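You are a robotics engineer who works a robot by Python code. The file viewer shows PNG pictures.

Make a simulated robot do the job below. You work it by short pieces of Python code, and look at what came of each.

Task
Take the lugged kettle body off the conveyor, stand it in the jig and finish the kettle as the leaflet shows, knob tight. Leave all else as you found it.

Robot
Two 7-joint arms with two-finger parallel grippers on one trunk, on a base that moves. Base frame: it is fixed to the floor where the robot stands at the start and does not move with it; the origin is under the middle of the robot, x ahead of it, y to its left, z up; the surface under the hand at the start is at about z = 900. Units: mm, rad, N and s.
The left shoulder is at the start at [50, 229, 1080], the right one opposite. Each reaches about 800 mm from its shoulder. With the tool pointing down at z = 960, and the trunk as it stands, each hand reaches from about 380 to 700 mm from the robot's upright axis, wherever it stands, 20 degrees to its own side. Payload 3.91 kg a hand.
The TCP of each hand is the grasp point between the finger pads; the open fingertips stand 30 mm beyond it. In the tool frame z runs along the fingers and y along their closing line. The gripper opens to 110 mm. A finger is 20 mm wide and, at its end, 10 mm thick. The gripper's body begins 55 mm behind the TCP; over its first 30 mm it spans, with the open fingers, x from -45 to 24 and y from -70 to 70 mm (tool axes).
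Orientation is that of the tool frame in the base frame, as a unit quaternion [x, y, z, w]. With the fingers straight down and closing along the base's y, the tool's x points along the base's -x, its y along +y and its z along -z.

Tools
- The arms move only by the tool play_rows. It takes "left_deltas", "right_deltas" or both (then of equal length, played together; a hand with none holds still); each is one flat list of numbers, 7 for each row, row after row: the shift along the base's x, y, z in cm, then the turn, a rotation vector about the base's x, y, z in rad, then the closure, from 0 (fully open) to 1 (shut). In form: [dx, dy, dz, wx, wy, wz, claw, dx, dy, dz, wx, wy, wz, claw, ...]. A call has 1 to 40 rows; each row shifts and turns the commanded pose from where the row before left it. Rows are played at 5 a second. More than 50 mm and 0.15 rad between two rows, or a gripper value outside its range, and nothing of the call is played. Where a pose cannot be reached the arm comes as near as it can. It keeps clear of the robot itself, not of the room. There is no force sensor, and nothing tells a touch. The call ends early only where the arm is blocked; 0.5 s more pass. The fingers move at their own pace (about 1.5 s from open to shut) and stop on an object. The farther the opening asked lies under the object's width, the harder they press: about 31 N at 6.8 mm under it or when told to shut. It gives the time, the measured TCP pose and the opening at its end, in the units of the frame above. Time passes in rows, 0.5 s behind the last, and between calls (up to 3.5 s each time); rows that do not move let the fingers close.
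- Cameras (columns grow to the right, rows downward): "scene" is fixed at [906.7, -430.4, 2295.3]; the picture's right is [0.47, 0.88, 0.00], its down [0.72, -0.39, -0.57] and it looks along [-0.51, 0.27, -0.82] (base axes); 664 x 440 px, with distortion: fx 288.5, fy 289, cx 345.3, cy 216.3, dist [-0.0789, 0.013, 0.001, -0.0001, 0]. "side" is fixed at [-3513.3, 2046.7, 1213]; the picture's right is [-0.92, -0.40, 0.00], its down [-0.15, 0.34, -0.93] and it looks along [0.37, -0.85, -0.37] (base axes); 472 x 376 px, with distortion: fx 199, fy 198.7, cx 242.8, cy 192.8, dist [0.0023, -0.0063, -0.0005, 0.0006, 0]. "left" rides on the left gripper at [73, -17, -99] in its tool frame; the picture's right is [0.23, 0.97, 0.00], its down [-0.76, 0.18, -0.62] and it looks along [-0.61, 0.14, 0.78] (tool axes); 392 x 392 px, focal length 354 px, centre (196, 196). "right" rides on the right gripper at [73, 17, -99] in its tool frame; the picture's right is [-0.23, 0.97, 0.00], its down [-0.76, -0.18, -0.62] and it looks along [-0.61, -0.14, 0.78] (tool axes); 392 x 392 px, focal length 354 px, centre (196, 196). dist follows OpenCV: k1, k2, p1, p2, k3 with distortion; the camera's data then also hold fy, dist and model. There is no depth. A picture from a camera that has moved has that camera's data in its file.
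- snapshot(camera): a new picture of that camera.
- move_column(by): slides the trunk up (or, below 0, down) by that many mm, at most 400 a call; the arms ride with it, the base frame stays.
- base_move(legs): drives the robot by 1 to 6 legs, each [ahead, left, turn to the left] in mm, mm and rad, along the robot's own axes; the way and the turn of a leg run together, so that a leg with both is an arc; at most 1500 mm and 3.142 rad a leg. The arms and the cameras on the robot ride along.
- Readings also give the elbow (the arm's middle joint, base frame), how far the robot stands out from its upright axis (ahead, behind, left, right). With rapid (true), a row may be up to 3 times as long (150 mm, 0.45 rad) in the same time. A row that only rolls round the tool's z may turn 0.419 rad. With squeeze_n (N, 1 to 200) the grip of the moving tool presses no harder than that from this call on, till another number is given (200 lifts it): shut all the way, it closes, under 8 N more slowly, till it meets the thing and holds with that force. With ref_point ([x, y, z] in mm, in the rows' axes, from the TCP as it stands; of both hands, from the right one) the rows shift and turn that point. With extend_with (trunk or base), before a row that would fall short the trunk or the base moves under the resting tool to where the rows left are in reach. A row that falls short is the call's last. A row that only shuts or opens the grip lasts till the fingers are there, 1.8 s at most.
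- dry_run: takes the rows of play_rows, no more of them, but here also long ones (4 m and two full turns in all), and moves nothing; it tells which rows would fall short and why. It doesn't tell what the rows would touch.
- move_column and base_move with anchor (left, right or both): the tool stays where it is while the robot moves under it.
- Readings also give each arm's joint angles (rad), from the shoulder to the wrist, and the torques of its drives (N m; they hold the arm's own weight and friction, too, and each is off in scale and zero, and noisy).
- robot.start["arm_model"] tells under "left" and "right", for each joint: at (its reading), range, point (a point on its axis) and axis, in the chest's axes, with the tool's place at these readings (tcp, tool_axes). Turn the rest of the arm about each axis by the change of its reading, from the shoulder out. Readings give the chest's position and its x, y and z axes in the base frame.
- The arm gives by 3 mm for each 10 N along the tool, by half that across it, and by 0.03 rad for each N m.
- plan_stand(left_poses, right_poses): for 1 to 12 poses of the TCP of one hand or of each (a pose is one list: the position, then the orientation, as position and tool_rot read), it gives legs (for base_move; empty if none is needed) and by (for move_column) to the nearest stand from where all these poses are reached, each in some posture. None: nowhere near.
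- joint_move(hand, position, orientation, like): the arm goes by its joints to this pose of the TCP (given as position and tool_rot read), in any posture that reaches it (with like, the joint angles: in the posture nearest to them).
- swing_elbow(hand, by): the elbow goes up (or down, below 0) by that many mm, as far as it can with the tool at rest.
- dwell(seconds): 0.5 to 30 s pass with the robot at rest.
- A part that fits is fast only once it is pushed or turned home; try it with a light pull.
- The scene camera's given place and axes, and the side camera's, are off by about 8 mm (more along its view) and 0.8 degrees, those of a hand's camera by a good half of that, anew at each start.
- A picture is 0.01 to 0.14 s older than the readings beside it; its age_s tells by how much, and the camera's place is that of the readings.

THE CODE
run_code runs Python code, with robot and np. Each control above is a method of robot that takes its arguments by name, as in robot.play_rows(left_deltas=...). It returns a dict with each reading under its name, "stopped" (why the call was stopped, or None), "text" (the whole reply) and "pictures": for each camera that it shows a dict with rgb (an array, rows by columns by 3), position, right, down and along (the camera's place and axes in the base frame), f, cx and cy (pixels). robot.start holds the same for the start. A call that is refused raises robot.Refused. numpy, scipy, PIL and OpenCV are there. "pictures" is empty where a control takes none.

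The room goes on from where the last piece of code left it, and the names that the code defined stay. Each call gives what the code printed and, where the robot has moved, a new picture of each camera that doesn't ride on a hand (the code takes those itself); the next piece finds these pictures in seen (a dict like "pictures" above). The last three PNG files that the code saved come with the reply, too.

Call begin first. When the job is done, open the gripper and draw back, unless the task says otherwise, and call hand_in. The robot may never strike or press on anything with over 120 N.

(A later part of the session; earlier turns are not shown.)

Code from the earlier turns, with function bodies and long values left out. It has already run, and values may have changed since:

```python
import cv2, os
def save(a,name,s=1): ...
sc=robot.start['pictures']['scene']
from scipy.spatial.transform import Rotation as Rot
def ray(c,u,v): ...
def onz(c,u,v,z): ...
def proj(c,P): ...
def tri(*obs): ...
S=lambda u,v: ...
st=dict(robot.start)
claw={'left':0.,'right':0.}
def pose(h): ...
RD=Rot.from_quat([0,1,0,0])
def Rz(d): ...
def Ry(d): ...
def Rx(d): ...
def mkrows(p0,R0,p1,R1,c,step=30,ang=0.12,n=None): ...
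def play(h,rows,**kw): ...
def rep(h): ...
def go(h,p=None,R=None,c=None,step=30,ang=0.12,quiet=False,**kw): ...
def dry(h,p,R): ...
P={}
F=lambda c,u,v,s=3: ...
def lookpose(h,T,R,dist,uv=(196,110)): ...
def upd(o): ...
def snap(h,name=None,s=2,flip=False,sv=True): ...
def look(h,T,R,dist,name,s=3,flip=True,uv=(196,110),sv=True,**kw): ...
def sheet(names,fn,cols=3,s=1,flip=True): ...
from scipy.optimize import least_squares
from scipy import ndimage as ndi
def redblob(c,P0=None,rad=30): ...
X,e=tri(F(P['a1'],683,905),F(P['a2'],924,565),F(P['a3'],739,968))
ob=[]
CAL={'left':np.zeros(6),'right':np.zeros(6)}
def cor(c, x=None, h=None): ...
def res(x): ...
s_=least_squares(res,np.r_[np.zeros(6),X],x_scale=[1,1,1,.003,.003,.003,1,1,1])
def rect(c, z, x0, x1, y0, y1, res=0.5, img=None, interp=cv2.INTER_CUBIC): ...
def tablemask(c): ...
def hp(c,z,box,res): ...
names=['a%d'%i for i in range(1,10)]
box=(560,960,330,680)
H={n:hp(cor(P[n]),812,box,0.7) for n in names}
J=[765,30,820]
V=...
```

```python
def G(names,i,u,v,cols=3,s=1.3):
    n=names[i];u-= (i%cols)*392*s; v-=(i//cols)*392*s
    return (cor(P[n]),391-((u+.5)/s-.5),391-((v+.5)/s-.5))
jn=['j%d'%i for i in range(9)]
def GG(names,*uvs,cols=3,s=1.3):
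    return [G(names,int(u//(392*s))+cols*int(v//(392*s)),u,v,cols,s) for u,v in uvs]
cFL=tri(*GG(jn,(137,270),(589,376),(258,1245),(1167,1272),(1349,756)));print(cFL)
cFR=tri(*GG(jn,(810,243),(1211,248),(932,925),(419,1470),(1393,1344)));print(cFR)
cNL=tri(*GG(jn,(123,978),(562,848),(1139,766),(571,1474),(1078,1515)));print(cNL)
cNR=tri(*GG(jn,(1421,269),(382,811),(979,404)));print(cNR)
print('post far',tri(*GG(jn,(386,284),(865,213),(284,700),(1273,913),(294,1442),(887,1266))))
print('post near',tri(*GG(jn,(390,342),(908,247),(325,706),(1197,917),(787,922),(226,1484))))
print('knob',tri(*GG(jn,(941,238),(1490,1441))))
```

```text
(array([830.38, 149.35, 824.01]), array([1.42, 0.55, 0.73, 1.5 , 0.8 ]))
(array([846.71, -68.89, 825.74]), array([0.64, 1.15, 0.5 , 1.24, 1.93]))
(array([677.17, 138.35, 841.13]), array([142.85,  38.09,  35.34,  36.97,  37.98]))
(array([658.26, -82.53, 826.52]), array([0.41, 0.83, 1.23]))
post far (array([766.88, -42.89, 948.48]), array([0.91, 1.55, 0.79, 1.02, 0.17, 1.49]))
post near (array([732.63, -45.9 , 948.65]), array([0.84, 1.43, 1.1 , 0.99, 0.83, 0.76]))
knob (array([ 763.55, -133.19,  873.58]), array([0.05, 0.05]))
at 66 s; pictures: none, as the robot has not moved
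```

```python
def plate_edges(pl,campos):
    cx,cy,yaw,a,b,zt,th=pl
    ex=np.array([np.cos(yaw),np.sin(yaw),0]);ey=np.array([-np.sin(yaw),np.cos(yaw),0]);C=np.array([cx,cy,zt])
    out=[]
    for n_,h_,t_,l_ in ((ex,a,ey,b),(-ex,a,ey,b),(ey,b,ex,a),(-ey,b,ex,a)):
        m=C+n_*h_
        low=(campos-m)@n_>0
        if low:m=m-[0,0,th]
        out.append((m-t_*l_,m+t_*l_,n_,low))
    return out
def samp(img,uv): return ndi.map_coordinates(img,[uv[...,1],uv[...,0]],order=1,mode='nearest')
def find_plate(c,pl,rng=6):
    a=c['rgb'].astype(float);obs=[]
    for k,(A,B,n_,low) in enumerate(plate_edges(pl,c['position'])):
        for t in np.linspace(.04,.96,24):
            Q=A+(B-A)*t;uv=proj(c,Q)[0];tn=proj(c,Q+(B-A)*.01)[0]-uv;tn/=np.linalg.norm(tn);nn=np.array([tn[1],-tn[0]])
            if (proj(c,Q+n_)[0]-uv)@nn<0:nn=-nn
            if not(8<uv[0]<384 and 8<uv[1]<384):continue
            s=np.arange(-rng,rng+.01,.25);pts=uv+s[:,None]*nn
            Rr,Gg,Bb=[samp(a[...,i],pts) for i in range(3)]
            if not(Bb[0]>Rr[0]*1.9+5 and Bb[0]>Gg[0]*1.3 and Rr[-1]>Bb[-1]*1.35 and Gg[-1]>.72*Rr[-1] and Rr[-1]>90):continue
            g=np.gradient(ndi.gaussian_filter1d(Rr,2));i=np.argmax(g)
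            if i<6 or i>len(s)-7:continue
            w=np.clip(g[i-6:i+7]-g[i]*.4,0,None);s0=(w*s[i-6:i+7]).sum()/w.sum()
            obs.append((k,*(uv+s0*nn)))
    return np.array(obs)
def plate_res(c,pl,obs):
    E=plate_edges(pl,c['position']);r_=np.zeros(len(obs))
    for k,(A,B,n_,low) in enumerate(E):
        m=obs[:,0]==k
        if not m.any():continue
        a,b=proj(c,[A,B]);t=(b-a)/np.linalg.norm(b-a);nn=np.array([t[1],-t[0]])
        if (proj(c,(A+B)/2+n_)[0]-proj(c,(A+B)/2)[0])@nn<0:nn=-nn
        r_[m]=(obs[m,1:]-a)@nn
    return r_
pl=np.array([744.5,33.5,np.radians(4.2),95,110,825,12])
OB={n:find_plate(cor(P[n]),pl) for n in jn};print({n:len(o) for n,o in OB.items()})
capob=[(n,redblob(P[n],X)[0]) for n in names]
def fitL(sp=0.5,sr=0.002):
    alln=jn+names
    def res(x):
        cal=x[:6];pl=x[6:13];Xc=x[13:16];nz=x[16:].reshape(-1,6);r_=[]
        for i,n in enumerate(jn): r_.append(plate_res(cor(P[n],cal+nz[i]),pl,OB[n])/0.6)
        for i,(n,uv) in enumerate(capob): r_.append((proj(cor(P[n],cal+nz[len(jn)+i]),Xc)[0]-uv)/0.4)
        r_+= [cal[:3]/4,cal[3:]/.008,(nz[:,:3]/sp).ravel(),(nz[:,3:]/sr).ravel()]
        return np.concatenate(r_)
    x0=np.r_[CAL['left'],pl,767.7,478.6,822,np.zeros(6*len(alln))]
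    s=least_squares(res,x0,x_scale='jac',loss='soft_l1')
    sd=np.sqrt(np.diag(np.linalg.inv(s.jac.T@s.jac)))
    print('cal',s.x[:3],np.degrees(s.x[3:6]),'sd',sd[:3],np.degrees(sd[3:6]));print('pl',s.x[6:13],np.degrees(s.x[8]),sd[6:13]);print('cap',s.x[13:16],sd[13:16])
    nz=s.x[16:].reshape(-1,6);print('nz rms',nz[:,:3].std(0),np.degrees(nz[:,3:].std(0)),'cost',s.cost,len(s.fun))
    return s
s1=fitL();s2=fitL(0.1,0.0004)
```

```text
{'j0': 46, 'j1': 48, 'j2': 56, 'j3': 57, 'j4': 57, 'j5': 54, 'j6': 58, 'j7': 60, 'j8': 45}
cal [-0.87  1.62  0.7 ] [-0.23  0.03  0.7 ] sd [0.82 1.24 1.9 ] [0.12 0.17 0.22]
pl [743.55  32.62   0.08  94.6  109.58 829.38   9.71] 4.444701438291237 [0.38 0.37 0.   0.49 0.56 1.61 0.85]
cap [767.65 478.25 824.4 ] [0.6  0.48 1.94]
nz rms [0.15 0.25 0.22] [0.06 0.04 0.03] cost 16.19395843905864 613
cal [-0.79  2.06  0.52] [-0.18 -0.01  0.81] sd [0.44 0.82 1.01] [0.09 0.08 0.13]
pl [743.58  32.69   0.08  94.81 109.82 828.85   8.8 ] 4.332890608625506 [0.13 0.14 0.   0.3  0.33 0.66 0.58]
cap [767.52 478.2  824.9 ] [0.26 0.23 0.94]
nz rms [0.04 0.04 0.02] [0.04 0.03 0.  ] cost 51.34677907548346 613
at 66 s; pictures: none, as the robot has not moved
```

```python
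CAL['left']=(s1.x[:6]+s2.x[:6])/2
def mount(h):
    cs=[c for c in P.values() if c.get('hand')==h]
    p=np.mean([c['tR'].inv().apply(c['position']-c['tp']) for c in cs],0)
    M=np.mean([c['tR'].inv().as_matrix()@np.stack([c['right'],c['down'],c['along']],1) for c in cs],0)
    return dict(position=p,right=M[:,0],down=M[:,1],along=M[:,2],f=354.5,cx=196.,cy=196.,hand=h),len(cs)
mL,n=mount('left');print(mL,n)
def ony(c,u,v,y):
    p,d=ray(c,u,v);return p+d*(y-p[1])/d[1]
for cc in (cor(mL,np.zeros(6)),cor(mL)):
    for (u,v,y) in ((240,637,55),(184,745,55),(1000,780,-55),(1005,912,-55)):
        print(ony(*F(cc,u,v),y))
def grip(h,c,**kw):
    claw[h]=c
    o=upd(robot.play_rows(**{h+'_deltas':[0,0,0,0,0,0,c]},**kw));print(h,'width',st[h+'_width']);return o
go('left',[700,300,1000],RD)
snap('left','f0',3,True)
grip('left',.6);snap('left','f1',3,True)
grip('left',1);snap('left','f2',3,True)
```

```text
{'position': array([ 72.94, -16.94, -99.03]), 'right': array([ 0.23,  0.97, -0.  ]), 'down': array([-0.76,  0.18, -0.62]), 'along': array([-0.61,  0.14,  0.78]), 'f': 354.5, 'cx': 196.0, 'cy': 196.0, 'hand': 'left'} 15
[-6.24 55.   30.28]
[12.46 55.   30.78]
[ -5.93 -55.    27.92]
[ 13.24 -55.    26.46]
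[-9.2  55.   28.93]
[ 9.68 55.   29.11]
[ -7.58 -55.    27.26]
[ 11.27 -55.    26.45]
left p [ 698.8  299.4 1001.2] x [-1.   -0.    0.01] y [-0.    1.   -0.01] z [-0.01 -0.01 -1.  ] w 109.8 q [ 1.82  0.89 -1.58  1.5   1.72 -1.76  0.63] t 68.1
left width 44.4
left width 0.1
at 70 s; pictures: scene, side, f0.png, f1.png, f2.png
```

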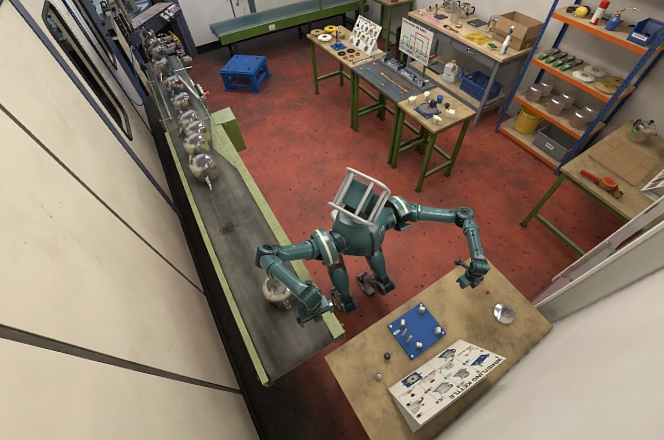

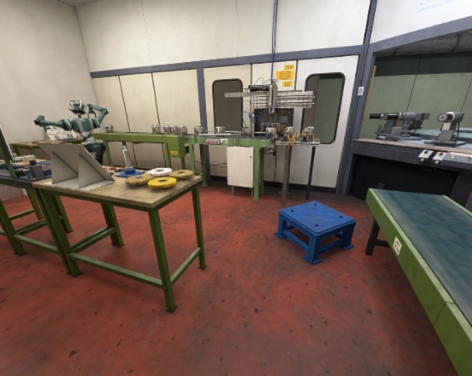

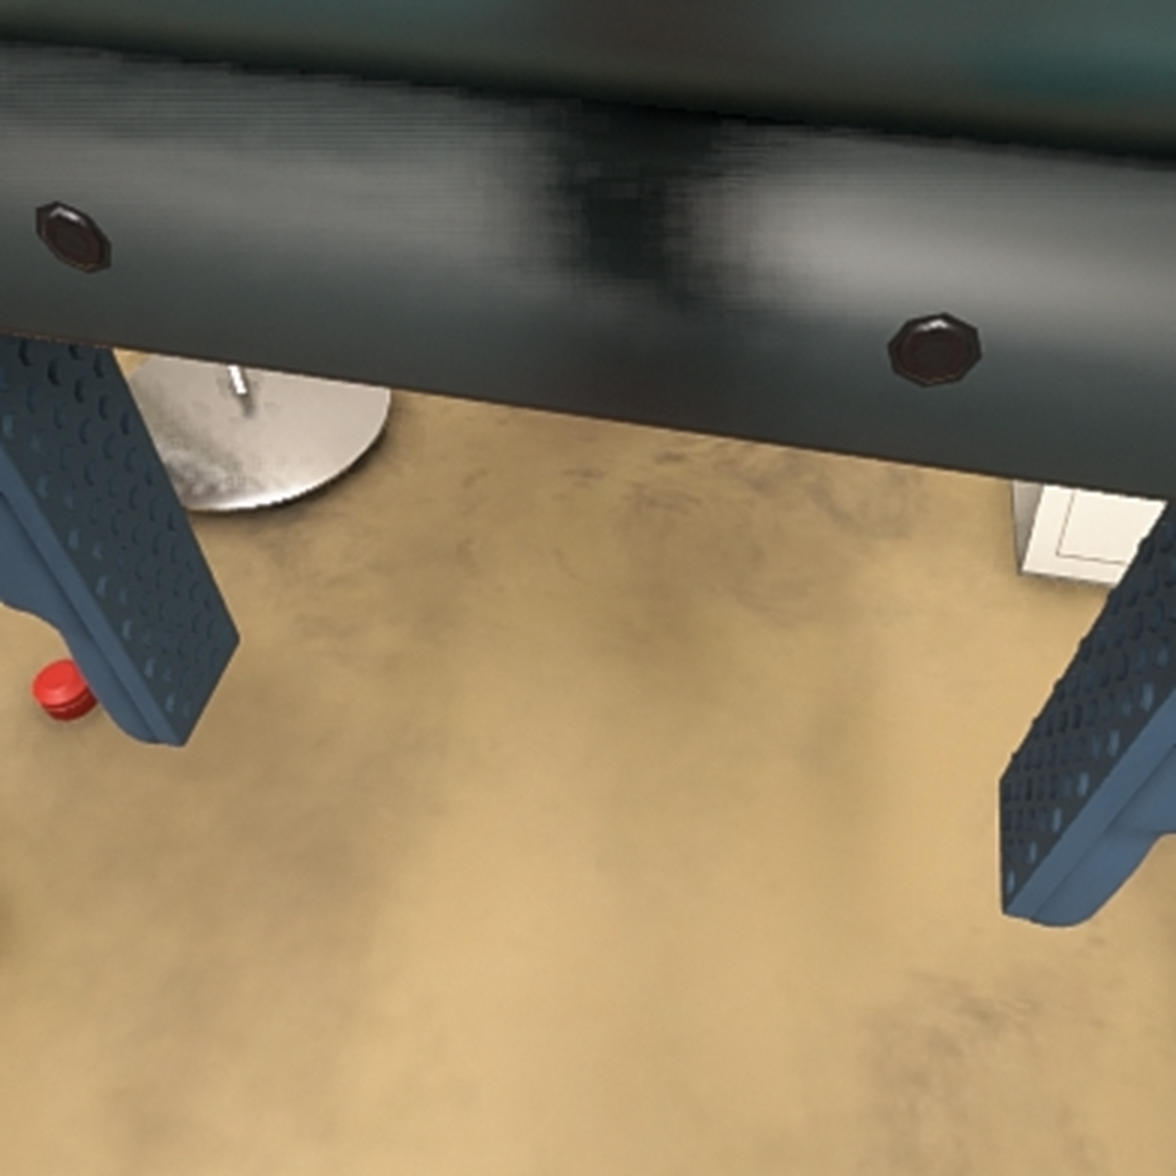

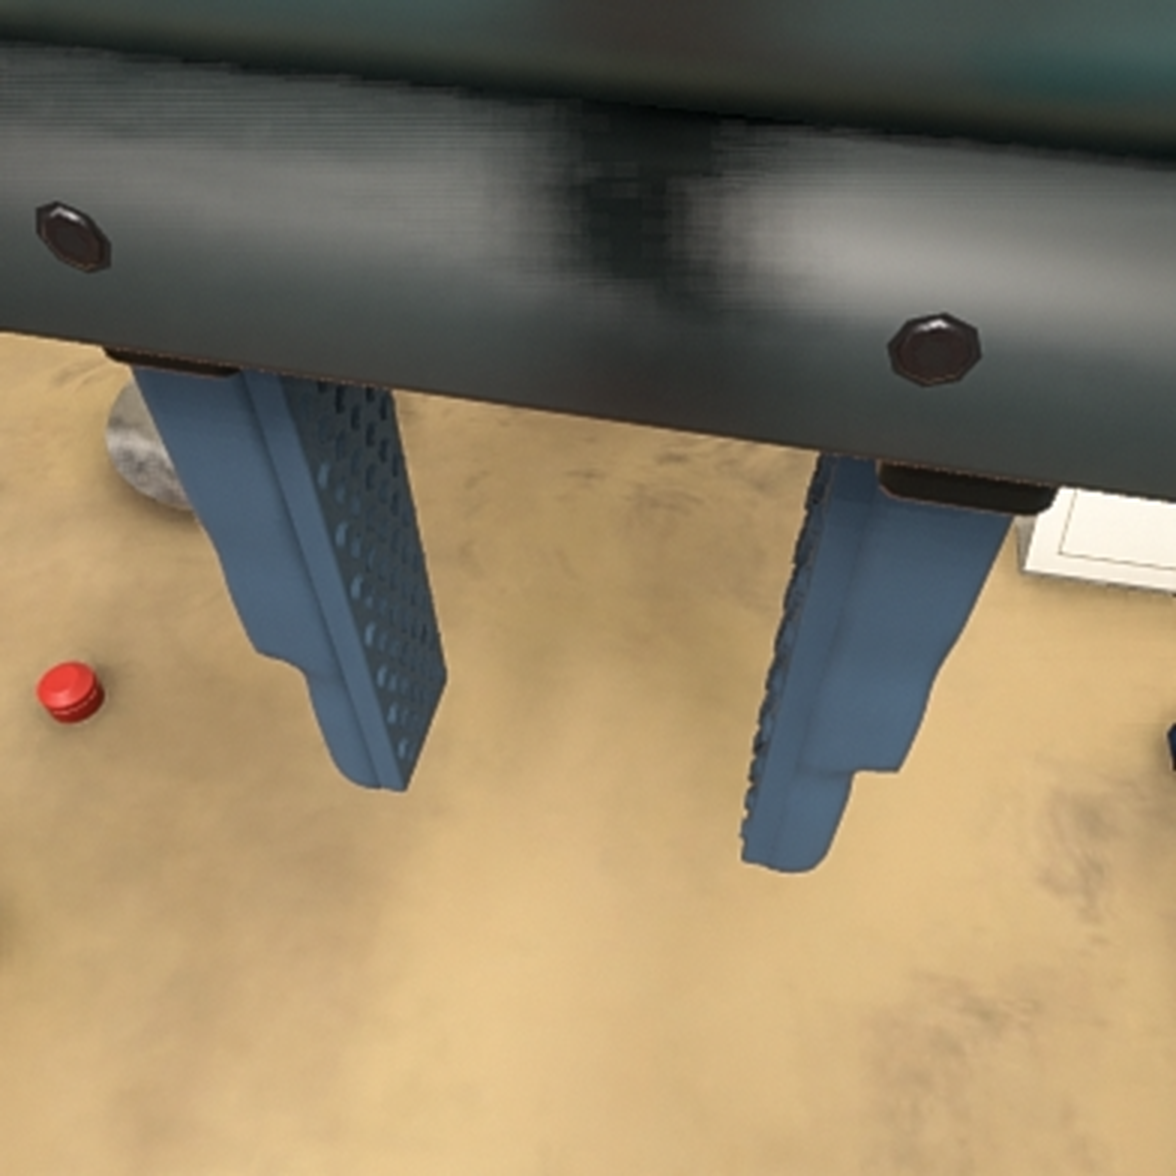

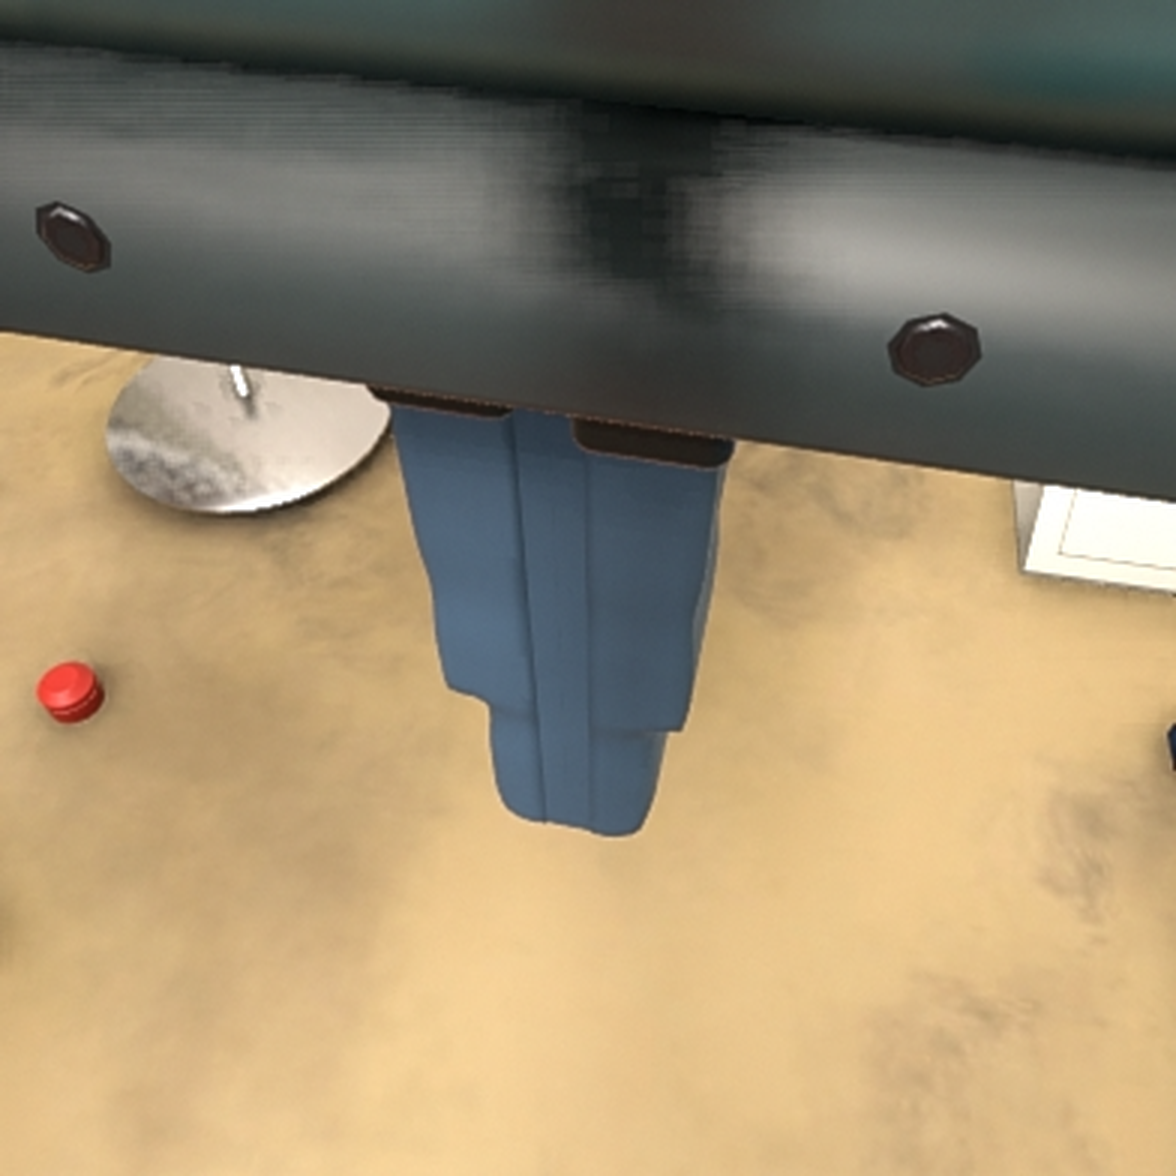

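```python
def nominal(h):
    sg=1 if h=='left' else -1
    m=mount(h)[0];M=np.stack([m['right'],m['down'],m['along']],1);U,_,Vt=np.linalg.svd(M)
    return m['position'],U@Vt
MN={'left':nominal('left')};print(MN['left'][0],np.round(MN['left'][1],4).tolist())
def tool_of(c):
    p,M=MN[c['hand']];C=np.stack([c['right'],c['down'],c['along']],1)
    R=Rot.from_matrix(C@M.T);return np.array(c['position'])-R.apply(p),R
def cpose(h): return tool_of(snap(h))
claw['left']=1
print(cpose('left')[0],pose('left')[0])
for d in ([0,0,-3],[0,0,-3],[0,0,-3],[0,0,-3],[.1,0,0],[.1,0,0],[0,.1,0],[0,.1,0],[0,0,-.1],[0,0,-.1],[0,0,0]):
    play('left',[d+[0,0,0,1]]);p,R=cpose('left');print(d,p,np.degrees((R*RD.inv()).as_rotvec()),'|',pose('left')[0],np.degrees((pose('left')[1]*RD.inv()).as_rotvec()),st['left_joint torques'])
```

```text
[ 72.75 -17.2  -98.61] [[0.2265, -0.7619, -0.6068], [0.974, 0.1768, 0.1417], [-0.0007, -0.6231, 0.7821]]
[700.   298.3  999.57] [ 698.8  299.4 1001.4]
[0, 0, -3] [699.1  298.42 971.1 ] [-0.03  0.31  0.07] | [698.  299.8 970.3] [-0.23  0.46  0.11] [13.34, -0.52, 6.01, 0.07, 0.12, -0.09, -0.01]
[0, 0, -3] [698.72 298.37 940.41] [-0.16  0.34  0.12] | [699.5 297.8 941.1] [-0.23  0.46  0.  ] [13.51, -0.12, 6.02, -0.12, 0.14, -0.08, -0.03]
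[0, 0, -3] [700.71 299.25 910.72] [-0.09  0.35  0.09] | [700.6 298.8 911.4] [-0.23  0.46  0.11] [12.26, -0.7, 5.46, 0.1, 0.17, -0.02, -0.08]
[0, 0, -3] [700.5  300.23 882.15] [-0.14  0.39  0.22] | [700.  299.5 880.4] [-0.23  0.46  0.11] [12.54, 0.44, 6.02, 0.62, 0.02, 0.08, -0.05]
[0.1, 0, 0] [702.39 298.7  880.89] [-0.24  0.42  0.09] | [702.7 299.  881.4] [-0.23  0.46  0.11] [12.91, -0.5, 6.17, -0.07, 0.12, -0.09, 0.01]
[0.1, 0, 0] [702.48 298.73 880.89] [-0.24  0.42  0.11] | [702.8 299.  881.5] [-0.23  0.46  0.11] [13.0, -0.31, 5.88, 0.39, 0.09, -0.04, -0.03]
[0, 0.1, 0] [701.94 300.59 880.92] [-0.19  0.33  0.18] | [701.7 302.1 880.7] [-0.23  0.46  0.11] [12.72, 0.5, 6.16, 0.08, 0.1, -0.05, -0.07]
[0, 0.1, 0] [701.2  302.78 880.2 ] [-0.14  0.36  0.09] | [701.6 302.3 880.1] [-0.23  0.46  0.11] [13.06, 0.12, 6.11, 0.38, 0.11, -0.04, -0.03]
[0, 0, -0.1] [702.67 302.16 879.6 ] [-0.13  0.44  0.06] | [702.9 302.5 880.2] [-0.23  0.46  0.11] [12.86, -0.61, 5.9, 0.13, 0.04, 0.01, -0.02]
[0, 0, -0.1] [701.38 301.95 878.7 ] [-0.11  0.37  0.11] | [703.  300.6 878.5] [-0.23  0.46  0.11] [12.83, -0.12, 5.89, 0.21, 0.04, 0.04, -0.05]
[0, 0, 0] [701.3  301.95 878.61] [-0.1   0.36  0.11] | [702.9 300.6 878.4] [-0.23  0.46  0.11] [13.18, 0.13, 6.23, 0.34, 0.09, -0.03, -0.03]
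at 76 s; pictures: scene, side
```

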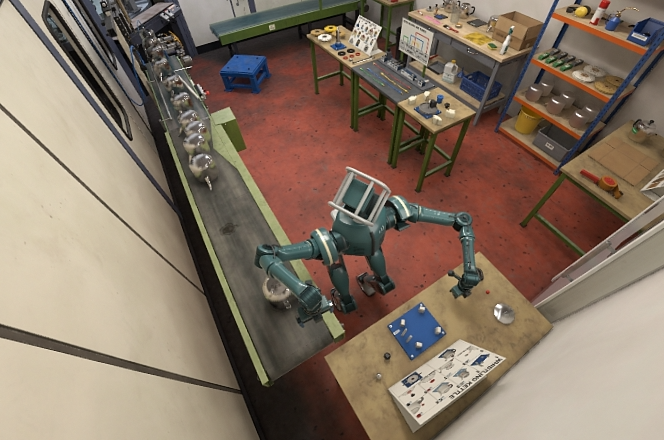

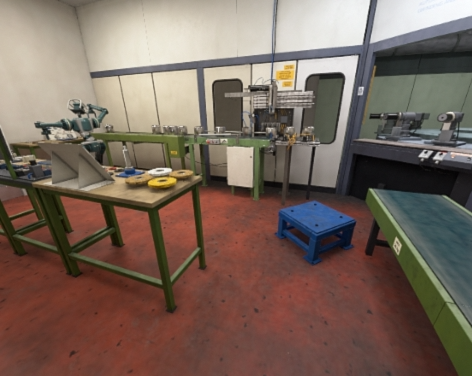

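```python
play('left',[[0,0,-2.0,0,0,0,1]])
zc=858.5
for i in range(8):
    p,R=cpose('left');print(zc,p,pose('left')[0],st['left_joint torques'])
    if p[2]-zc>2.5:break
    play('left',[[0,0,-.2,0,0,0,1]]);zc-=2
play('left',[[0,0,3,0,0,0,1]]*2);print(cpose('left')[0],zc+60)
```

```text
858.5 [702.2  301.17 859.66] [702.7 301.4 858.6] [13.51, 0.34, 6.02, 0.65, 0.13, -0.02, 0.02]
856.5 [702.49 302.96 858.3 ] [701.6 301.5 856.3] [12.74, -0.11, 5.91, 0.33, 0.06, 0.01, -0.04]
854.5 [701.61 301.95 855.13] [703.3 302.6 855. ] [12.91, -0.01, 6.14, 0.13, 0.06, 0.01, -0.01]
852.5 [701.8  301.61 853.78] [702.8 300.2 851.7] [12.98, -0.09, 5.84, 0.48, 0.05, 0.01, -0.02]
850.5 [701.9  301.56 850.45] [701.8 301.7 851.2] [12.75, -0.18, 5.9, 0.28, 0.05, 0.02, -0.01]
848.5 [701.9  301.5  850.13] [701.8 301.7 850.9] [12.33, 0.23, 5.44, 0.72, 0.09, 0.02, -0.01]
846.5 [701.8  301.64 850.61] [701.7 301.7 850.8] [9.14, 0.19, 4.02, 0.6, 0.01, 0.49, 0.02]
[703.04 302.29 906.86] 906.5
at 80 s; pictures: scene, side
```

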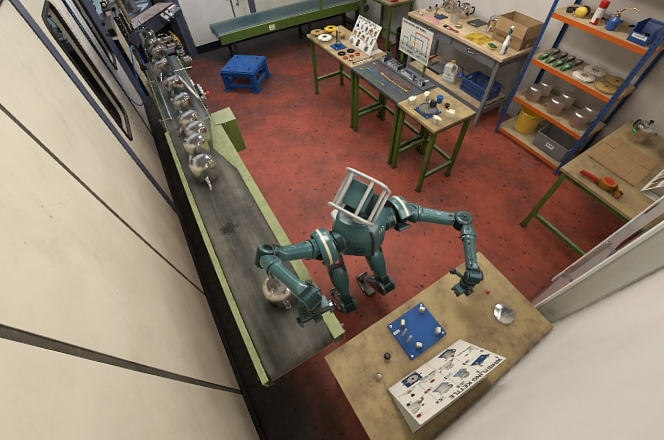

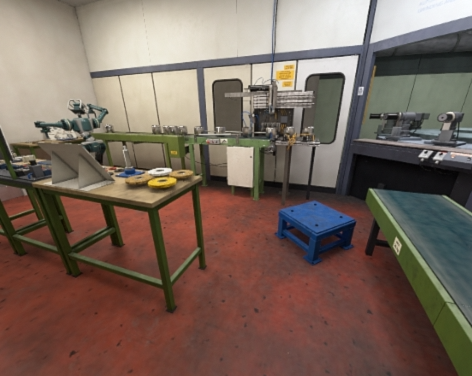

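```python
def mcam(h):
    p,M=MN[h];return dict(position=p,right=M[:,0],down=M[:,1],along=M[:,2],f=354.5,cx=196.,cy=196.,hand=h)
FING={'left':[(240,637,-1,54.9),(184,745,1,54.9),(1000,780,-1,-54.9),(1005,912,1,-54.9),(447,681,-1,22.2),(405,792,1,22.2),(742,860,1,-22.2)]}
def fit(h,jn,capob,sp=0.3,sr=0.001,plprior=None):
    alln=jn+[n for n,_ in capob]
    def res(x):
        cal=x[:6];pl=x[6:13];Xc=x[13:16];fg=x[16:19];nz=x[19:].reshape(-1,6);r_=[]
        for i,n in enumerate(jn): r_.append(plate_res(cor(P[n],cal+nz[i]),pl,OB[n])/0.5)
        for i,(n,uv) in enumerate(capob): r_.append((proj(cor(P[n],cal+nz[len(jn)+i]),Xc)[0]-uv)/0.4)
        m=cor(mcam(h),cal)
        for u,v,sx,y in FING[h]: r_.append((proj(m,[sx*fg[0],y+np.sign(y)*fg[1],fg[2]])[0]-F(m,u,v)[1:])/0.8)
        r_+= [cal[:3]/4,cal[3:]/.008,(nz[:,:3]/sp).ravel(),(nz[:,3:]/sr).ravel(),(fg-[9.7,0,29.7])/[.7,.7,.7],[(pl[5]-pl[6]-820)/.5],(Xc-[767.6,478.2,826])/10]
        if plprior is not None:r_.append((pl-plprior)/[.3,.3,.002,.2,.2,.3,.3])
        return np.concatenate(r_)
    x0=np.r_[CAL[h],pl,767.7,478.6,825,9.7,0,29.7,np.zeros(6*len(alln))]
    s=least_squares(res,x0,x_scale='jac',loss='soft_l1')
    sd=np.sqrt(np.diag(np.linalg.inv(s.jac.T@s.jac)))
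    print('cal',s.x[:3],np.degrees(s.x[3:6]),'sd',sd[:3],np.degrees(sd[3:6]));print('pl',s.x[6:13],np.degrees(s.x[8]),sd[6:13]);print('cap',s.x[13:16],sd[13:16],'fg',s.x[16:19])
    nz=s.x[19:].reshape(-1,6);print('nz rms',nz[:,:3].std(0),np.degrees(nz[:,3:].std(0)),'cost',s.cost,len(s.fun))
    m=cor(mcam(h),s.x[:6]);fg=s.x[16:19]
    print([np.round(proj(m,[sx*fg[0],y+np.sign(y)*fg[1],fg[2]])[0]-F(m,u,v)[1:],1).tolist() for u,v,sx,y in FING[h]])
    return s
pl=s2.x[6:13].copy();OB.update({n:find_plate(cor(P[n]),pl) for n in jn})
s3=fit('left',jn,capob);CAL['left']=s3.x[:6].copy();pl=s3.x[6:13].copy()
go('left',[620,380,1080],RD,c=0)
go('right',[640,-200,1120],RD)
V=[(RD,370),(Rz(45)*RD,370),(Rz(90)*RD,370),(Rz(90)*Ry(-20)*RD,400),(Rx(20)*RD,390),(Ry(-22)*RD,400),(Rz(-45)*RD,380)]
for i,(R,d) in enumerate(V):
    p=lookpose('right',J,R,d);assert p[2]>1025,p
    look('right',J,R,d,'k%d'%i,sv=False,quiet=True)
rep('right')
kn=['k%d'%i for i in range(7)]
sheet(kn,'s.png',4,1)
```

```text
cal [-0.26  2.09  0.51] [-0.2  -0.05  0.69] sd [0.26 0.49 0.88] [0.09 0.07 0.12]
pl [743.57  32.72   0.08  94.66 109.63 829.49   9.52] 4.3981670510899935 [0.23 0.21 0.   0.29 0.33 0.75 0.65]
cap [767.57 478.46 825.  ] [0.36 0.27 0.83] fg [ 9.45  0.64 29.81]
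nz rms [0.16 0.26 0.16] [0.04 0.03 0.02] cost 37.60416905462041 647
[[0.3, -0.8], [0.5, -0.6], [-0.0, 0.1], [0.7, 0.1], [-0.0, 1.1], [-0.2, 0.2], [0.0, 0.2]]
left p [ 618.2  379.2 1081.3] x [-1.  0.  0.] y [ 0.  1. -0.] z [-0.  0. -1.] w 109.5 q [ 2.03  1.16 -1.55  1.65  1.81 -2.    0.55] t 82.2
right p [ 639.7 -199.9 1119.9] x [-1.  0.  0.] y [0. 1. 0.] z [ 0.  0. -1.] w 110.0 q [-0.67  2.52  1.02  1.58 -0.88  1.63 -2.37] t 84.3
>> right hand out of reach, approached as far as the arm can: row 2 (row 2: joint 2 at its end (1 is at the shoulder); short by 3.0 mm and 0.0 rad)
short by 206.46327560965867
>> right hand out of reach, approached as far as the arm can: row 1 (row 1: joint 2 at its end (1 is at the shoulder); short by 22.0 mm and 0.105 rad)
short by 150.6091670781853
>> right hand out of reach, approached as far as the arm can: row 1 (row 1: joint 2 at its end (1 is at the shoulder); short by 10.0 mm and 0.105 rad)
short by 147.2982133334196
>> right hand out of reach, approached as far as the arm can: row 8 (row 8: joint 1, 7 at its end (1 is at the shoulder); short by 9.0 mm and 0.105 rad)
short by 61.04127491058625
>> right hand out of reach, approached as far as the arm can: row 2 (row 2: joint 1, 2 at its end (1 is at the shoulder); short by 4.0 mm and 0.035 rad)
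short by 85.24887484009304
>> right hand out of reach, approached as far as the arm can: row 1 (row 1: joint 1, 2 at its end (1 is at the shoulder); short by 15.0 mm and 0.035 rad)
short by 195.85639135373842
>> right hand out of reach, approached as far as the arm can: row 1 (row 1: joint 1, 2 at its end (1 is at the shoulder); short by 19.0 mm and 0.105 rad)
short by 217.28088668426318
right p [ 683.5 -111.7 1067. ] x [-0.86 -0.48 -0.17] y [-0.51  0.85  0.14] z [ 0.08  0.2  -0.98] w 110.0 q [-1.16  2.56  1.54  1.55 -1.18  1.55 -2.67] t 93.5
at 93 s; pictures: scene, side, s.png
```

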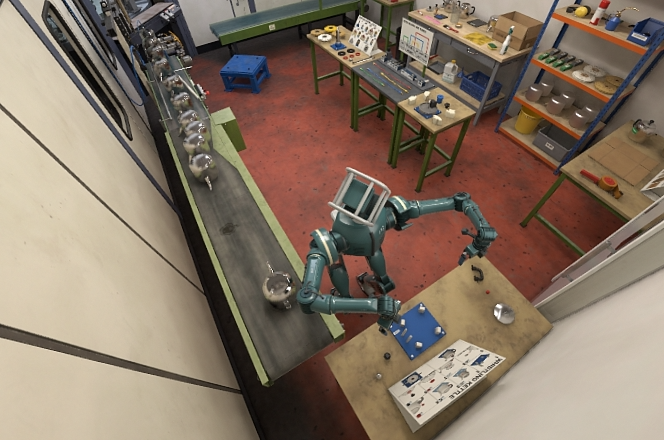

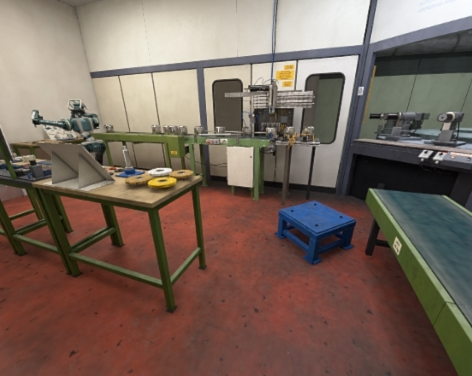

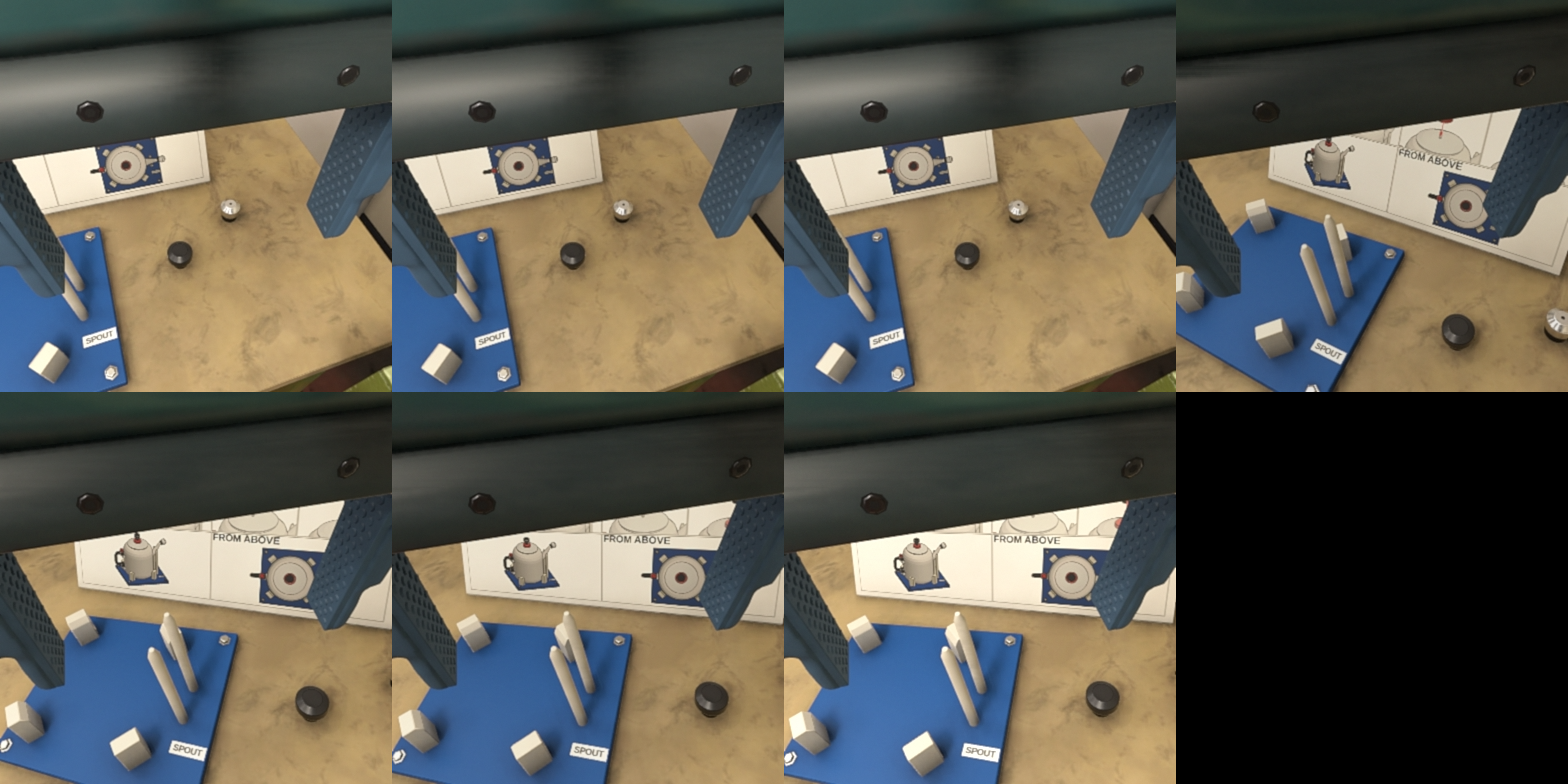

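```python
AM=robot.start['arm_model']
def chest(): return np.array(st['chest position'],float),np.array(st['chest axes'],float).T
def fk(h,q,ch=None):
    m=AM[h];R=np.eye(3);t=np.zeros(3);pts=[];ax=[]
    for i in range(7):
        a=np.array(m['axis'][i]);a=a/np.linalg.norm(a);p=np.array(m['point'][i])
        pts.append(R@p+t);ax.append(R@a)
        Ri=Rot.from_rotvec(a*(q[i]-m['at'][i])).as_matrix()
        t=R@(p-Ri@p)+t;R=R@Ri
    cp,cR=ch or chest()
    T=cR@(R@np.array(m['tcp'])+t)+cp;RR=cR@R@np.array(m['tool_axes']).T
    return T,RR,np.array(pts)@cR.T+cp,np.array(ax)@cR.T
def jac(h,q):
    T,RR,pts,ax=fk(h,q);return np.vstack([np.cross(ax,(T-pts)/1000).T,ax.T])
def ik(h,p,R,q0,ch=None,wm=0.3):
    rg=np.array(AM[h]['range']);Rm=R.as_matrix();mid=rg.mean(1);hw=(rg[:,1]-rg[:,0])/2
    def res(q):
        T,RR,_,_=fk(h,q,ch)
        return np.r_[T-p,200*Rot.from_matrix(RR@Rm.T).as_rotvec(),wm*((q-mid)/hw)**5*3,0.1*(q-q0)]
    s=least_squares(res,np.clip(q0,rg[:,0]+1e-3,rg[:,1]-1e-3),bounds=(rg[:,0],rg[:,1]))
    return s.x,np.linalg.norm(s.fun[:6]),np.minimum(s.x-rg[:,0],rg[:,1]-s.x).min()
for h in('left','right'):
    T,RR,pts,ax=fk(h,st[h+'_joint angles']);print(T,pose(h)[0],pts[3],st[h+'_elbow'])
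qn=np.array([1.9,0.8,1.55,1.5,-1.7,1.8,-0.6])
for q0 in (qn,np.array([1.9,0.8,1.55,1.5,-1.7,-1.8,-0.6]),np.array([1.9,0.8,1.55,1.5,1.7,-1.8,2.6]),np.array([1.9,0.8,-1.55,1.5,1.7,-1.8,2.6])):
    q,e,m=ik('right',[640,-330,1100],RD,q0);print(q,e,m,fk('right',q)[2][3])
```

```text
[ 619.03  377.9  1081.66] [ 618.3  379.2 1081.4] [ 377.8   502.69 1144.21] [376.5, 504.6, 1142.5]
[ 684.21 -111.49 1069.21] [ 683.5 -111.7 1067. ] [ 493.77 -385.03 1188.55] [491.1, -383.1, 1186.8]
[ 1.94 -0.4   1.41  1.42  1.26  2.01  2.04] 34.710379459032794 5.551115123125783e-17 [ 519.51 -128.41 1189.09]
[ 2.58 -0.37  2.34  1.59 -2.5  -1.41 -0.76] 0.009831526062309463 0.03320425053669929 [ 415.28 -132.91 1322.44]
[ 2.37  0.96 -2.01  1.59  2.02 -1.8   0.58] 0.003476710327897119 0.20728274173002204 [ 387.17 -473.52 1213.53]
[ 2.39  0.95 -2.03  1.59  2.02 -1.79  0.57] 0.0033491914946884044 0.21483514915176904 [ 386.21 -472.93 1215.6 ]
at 93 s; pictures: none, as the robot has not moved
```

```python
go('right',[660,-300,1130],RD)
def jm(h,p,R,like=None):
    kw={} if like is None else dict(like=[float(x) for x in like])
    o=upd(robot.joint_move(hand=h,position=[float(x) for x in p],orientation=[float(x) for x in R.as_quat()],**kw));rep(h);return o
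q,e,m=ik('right',[700,-280,1080],RD,np.array([2.0,0.8,-1.7,1.5,1.8,-1.8,0.5]));print(q,e,m)
try: jm('right',[700,-280,1080],RD,q)
except robot.Refused as ex: print(ex)
```

```text
right p [ 656.8 -298.6 1132.1] x [-1.  0.  0.] y [0.   1.   0.01] z [-0.    0.01 -1.  ] w 110.0 q [-0.75  2.33  1.13  1.45 -1.05  1.82 -2.56] t 95.3
[ 2.22  0.74 -1.98  1.38  2.02 -1.71  0.57] 0.002485267019080519 0.29617638839009097
STOPPED: stopped (right hand): the arm was blocked; the commanded pose is now the measured one
>> stopped (right hand): the arm was blocked; the commanded pose is now the measured one
right p [ 651.9 -389.1 1295.2] x [ 0.75 -0.33 -0.57] y [-0.18  0.73 -0.66] z [0.63 0.6  0.49] w 110.0 q [ 0.84  1.61 -0.46  1.77  0.5   0.53  0.56] t 99.8
at 100 s; pictures: scene, side
```

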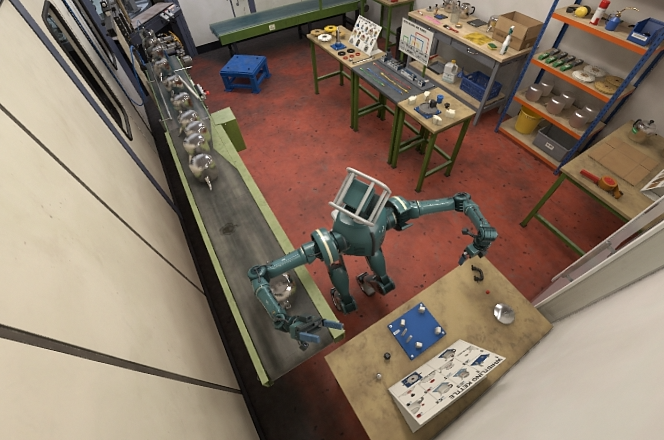

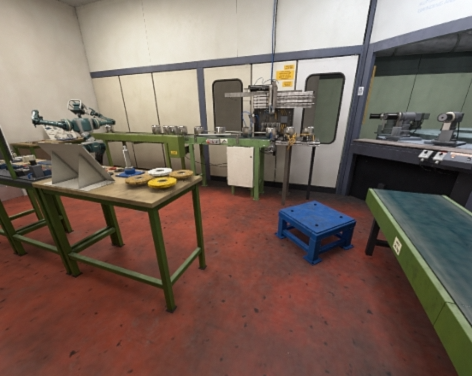

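```python
print(st['right_elbow'],st['right_joint torques'],st['chest position'],st['robot x, y, heading'])
print(fk('right',st['right_joint angles'])[2])
a=np.hstack([sc['rgb'][230:350,225:345],seen['scene']['rgb'][230:350,225:345]])
save(a,'s.png',6)
sd0=robot.start['pictures']['side']
save(np.hstack([sd0['rgb'][85:165,40:160],seen['side']['rgb'][85:165,40:160]]),'s2.png',6)
```

```text
[254.0, -539.0, 1093.9] [5.19, 2.37, 5.37, -0.71, 0.41, 0.07, -0.1] [195.8, 2.4, 1077.9] [196.3, -0.7, -0.004]
[[ 245.22 -162.38 1078.41]
 [ 245.   -226.78 1078.59]
 [ 242.14 -319.72 1081.15]
 [ 254.15 -536.86 1094.36]
 [ 345.21 -539.26 1130.55]
 [ 532.3  -502.6  1203.21]
 [ 566.95 -469.47 1230.17]]
at 100 s; pictures: s.png, s2.png
```

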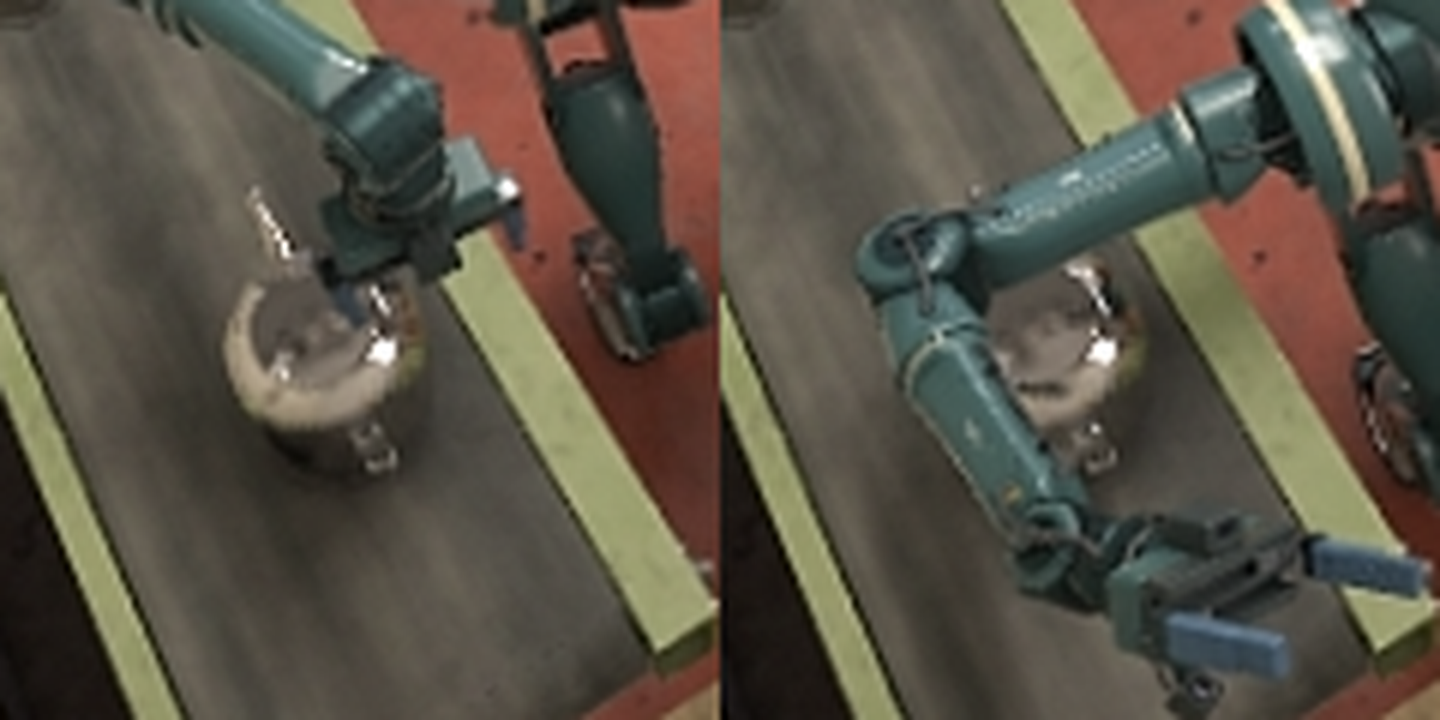

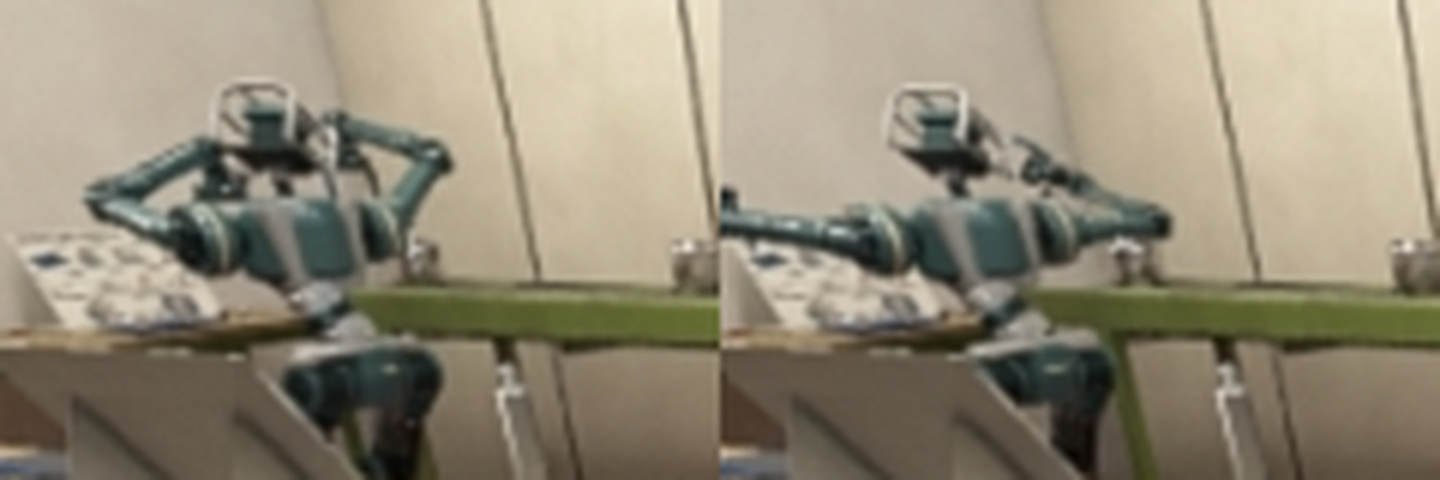

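```python
o=upd(robot.move_column(by=190));print(st['right_elbow'],st['right_joint torques'],st['chest position'],st['trunk travel left (down, up)'])
q,e,m=ik('right',[700,-280,1270],RD,np.array([2.0,0.8,-1.7,1.5,1.8,-1.8,0.5]));print(q,e,m)
q0=np.array(st['right_joint angles'])
for t in np.linspace(0,1,6):
    T,RR,pts,ax=fk('right',q0+(q-q0)*t);print(T,pts[3],pts[5])
```

```text
[256.2, -541.6, 1279.4] [5.86, 7.8, 6.31, -1.13, 0.4, 0.03, 0.0] [196.4, -0.5, 1266.9] [-487.0, 16.0]
[ 2.23  0.73 -1.98  1.38  2.02 -1.71  0.57] 0.0025350118383747544 0.29302189618981656
[ 652.82 -391.95 1483.95] [ 255.28 -539.88 1280.75] [ 533.14 -506.15 1390.46]
[ 746.25 -441.68 1437.82] [ 302.07 -534.87 1254.39] [ 580.16 -491.18 1359.94]
[ 818.41 -411.41 1354.08] [ 356.95 -519.41 1256.27] [ 631.63 -446.24 1354.18]
[ 831.27 -337.58 1279.75] [ 406.07 -494.76 1287.01] [ 672.75 -385.64 1372.82]
[ 782.41 -285.52 1245.25] [ 437.07 -462.55 1341.12] [ 695.84 -325.66 1409.56]
[ 700. -280. 1270.] [ 441.48 -424.53 1408.5 ] [ 700.01 -279.98 1460.  ]
at 103 s; pictures: scene, side
```

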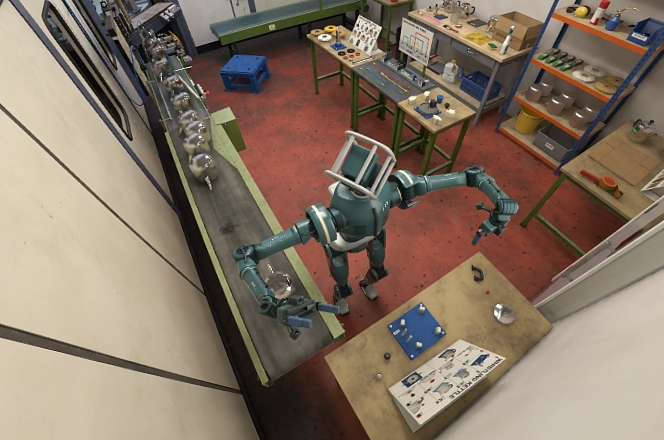

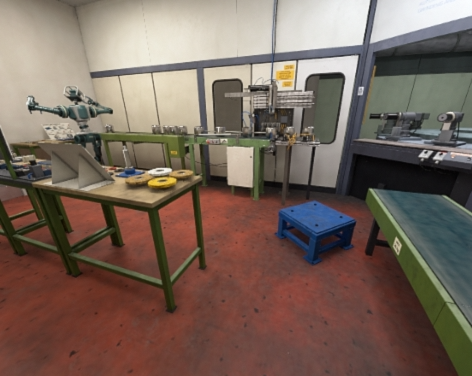

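```python
jm('right',[700,-280,1270],RD,q)
print(st['right_elbow'])
if not st.get('stopped'):
    o=upd(robot.move_column(by=-70));print(st['right_elbow'],st['chest position'])
    V=[(RD,400),(Rz(45)*RD,400),(Rz(90)*RD,400),(Rz(90)*Ry(-20)*RD,420),(Rx(20)*RD,400),(Ry(-22)*RD,420),(Rz(-45)*Rx(15)*RD,400)]
    q=np.array(st['right_joint angles'])
    for i,(R,d) in enumerate(V):
        p=lookpose('right',J,R,d);q,e,m=ik('right',p,R,q);print(p,q,round(e,1),round(m,2),fk('right',q)[2][3])
```

```text
right p [ 700.4 -278.9 1269.1] x [-1.  0. -0.] y [ 0.  1. -0.] z [ 0. -0. -1.] w 110.0 q [ 2.2   0.74 -1.94  1.38  2.   -1.73  0.58] t 107.7
[444.6, -425.5, 1403.2]
[442.7, -427.1, 1336.9] [195.2, -0.0, 1197.2]
[ 672.33   50.5  1083.14] [ 1.87  0.03 -1.76  1.26  1.91 -1.5   1.18] 0.0 0.43 [ 541.55 -219.86 1286.27]
[ 684.98  -21.03 1083.14] [ 1.89  0.23 -1.78  1.39  1.9  -1.5   0.33] 0.0 0.51 [ 536.14 -281.74 1289.14]
[ 744.5   -62.67 1083.14] [ 1.85  0.23 -1.8   1.16  1.89 -1.54 -0.69] 0.0 0.47 [ 539.4  -282.47 1277.59]
[ 742.63 -161.06 1049.76] [ 1.63  0.66 -1.57  1.36  1.88 -1.39 -0.89] 0.0 0.61 [ 500.58 -403.77 1213.12]
[ 672.33  -40.74 1074.28] [ 1.69  0.51 -1.55  1.62  1.83 -1.33  1.1 ] 0.0 0.68 [ 521.61 -364.84 1230.3 ]
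[ 566.04   52.37 1042.95] [ 1.92  0.08 -1.78  1.94  1.46 -1.39  1.88] 0.0 0.48 [ 537.82 -234.46 1298.2 ]
[ 665.31   61.37 1079.48] [ 1.81  0.16 -1.65  1.53  1.66 -1.32  2.15] 0.0 0.57 [ 544.77 -261.49 1268.3 ]
at 109 s; pictures: scene, side
```

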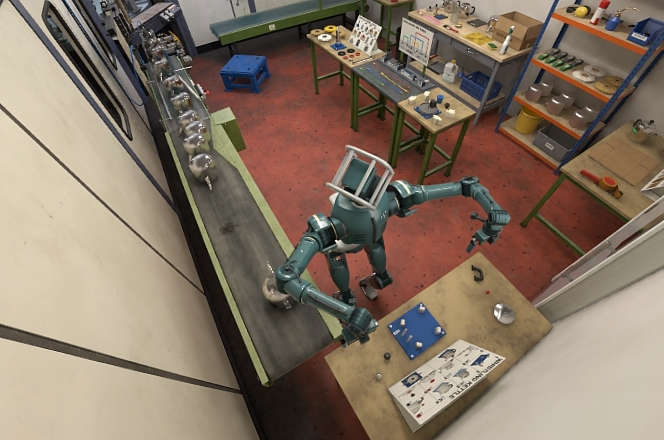

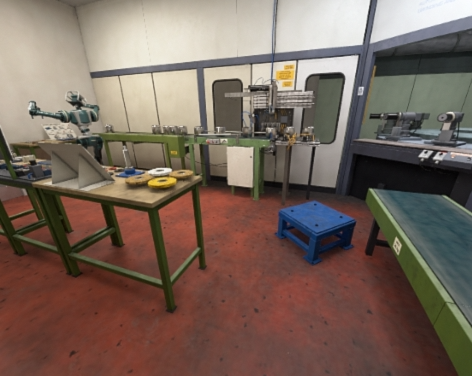

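```python
for i,(R,d) in enumerate(V):
    look('right',J,R,d,'k%d'%(i+7),sv=False,quiet=True)
    if st.get('stopped'):break
rep('right');print(st['right_elbow'])
kn2=['k%d'%i for i in range(7,14)]
sheet(kn2,'s.png',4,1)
go('right',[700,-230,1080],RD)
snap('right','g0',3,True)
grip('right',.6);snap('right','g1',3,True);grip('right',0)
```

```text
right p [ 666.9   61.1 1078. ] x [-0.71  0.71  0.01] y [0.69 0.68 0.25] z [ 0.17  0.18 -0.97] w 110.0 q [ 2.03  0.11 -1.93  1.52  1.93 -1.09  2.09] t 127.1
[523.6, -250.1, 1330.4]
right p [ 699.1 -231.8 1079.9] x [-1.  0. -0.] y [-0.  1.  0.] z [ 0.  0. -1.] w 110.0 q [ 2.02  0.73 -1.99  1.58  1.9  -1.46  0.76] t 129.6
right width 44.2
right width 109.6
at 132 s; pictures: scene, side, s.png, g0.png, g1.png
```

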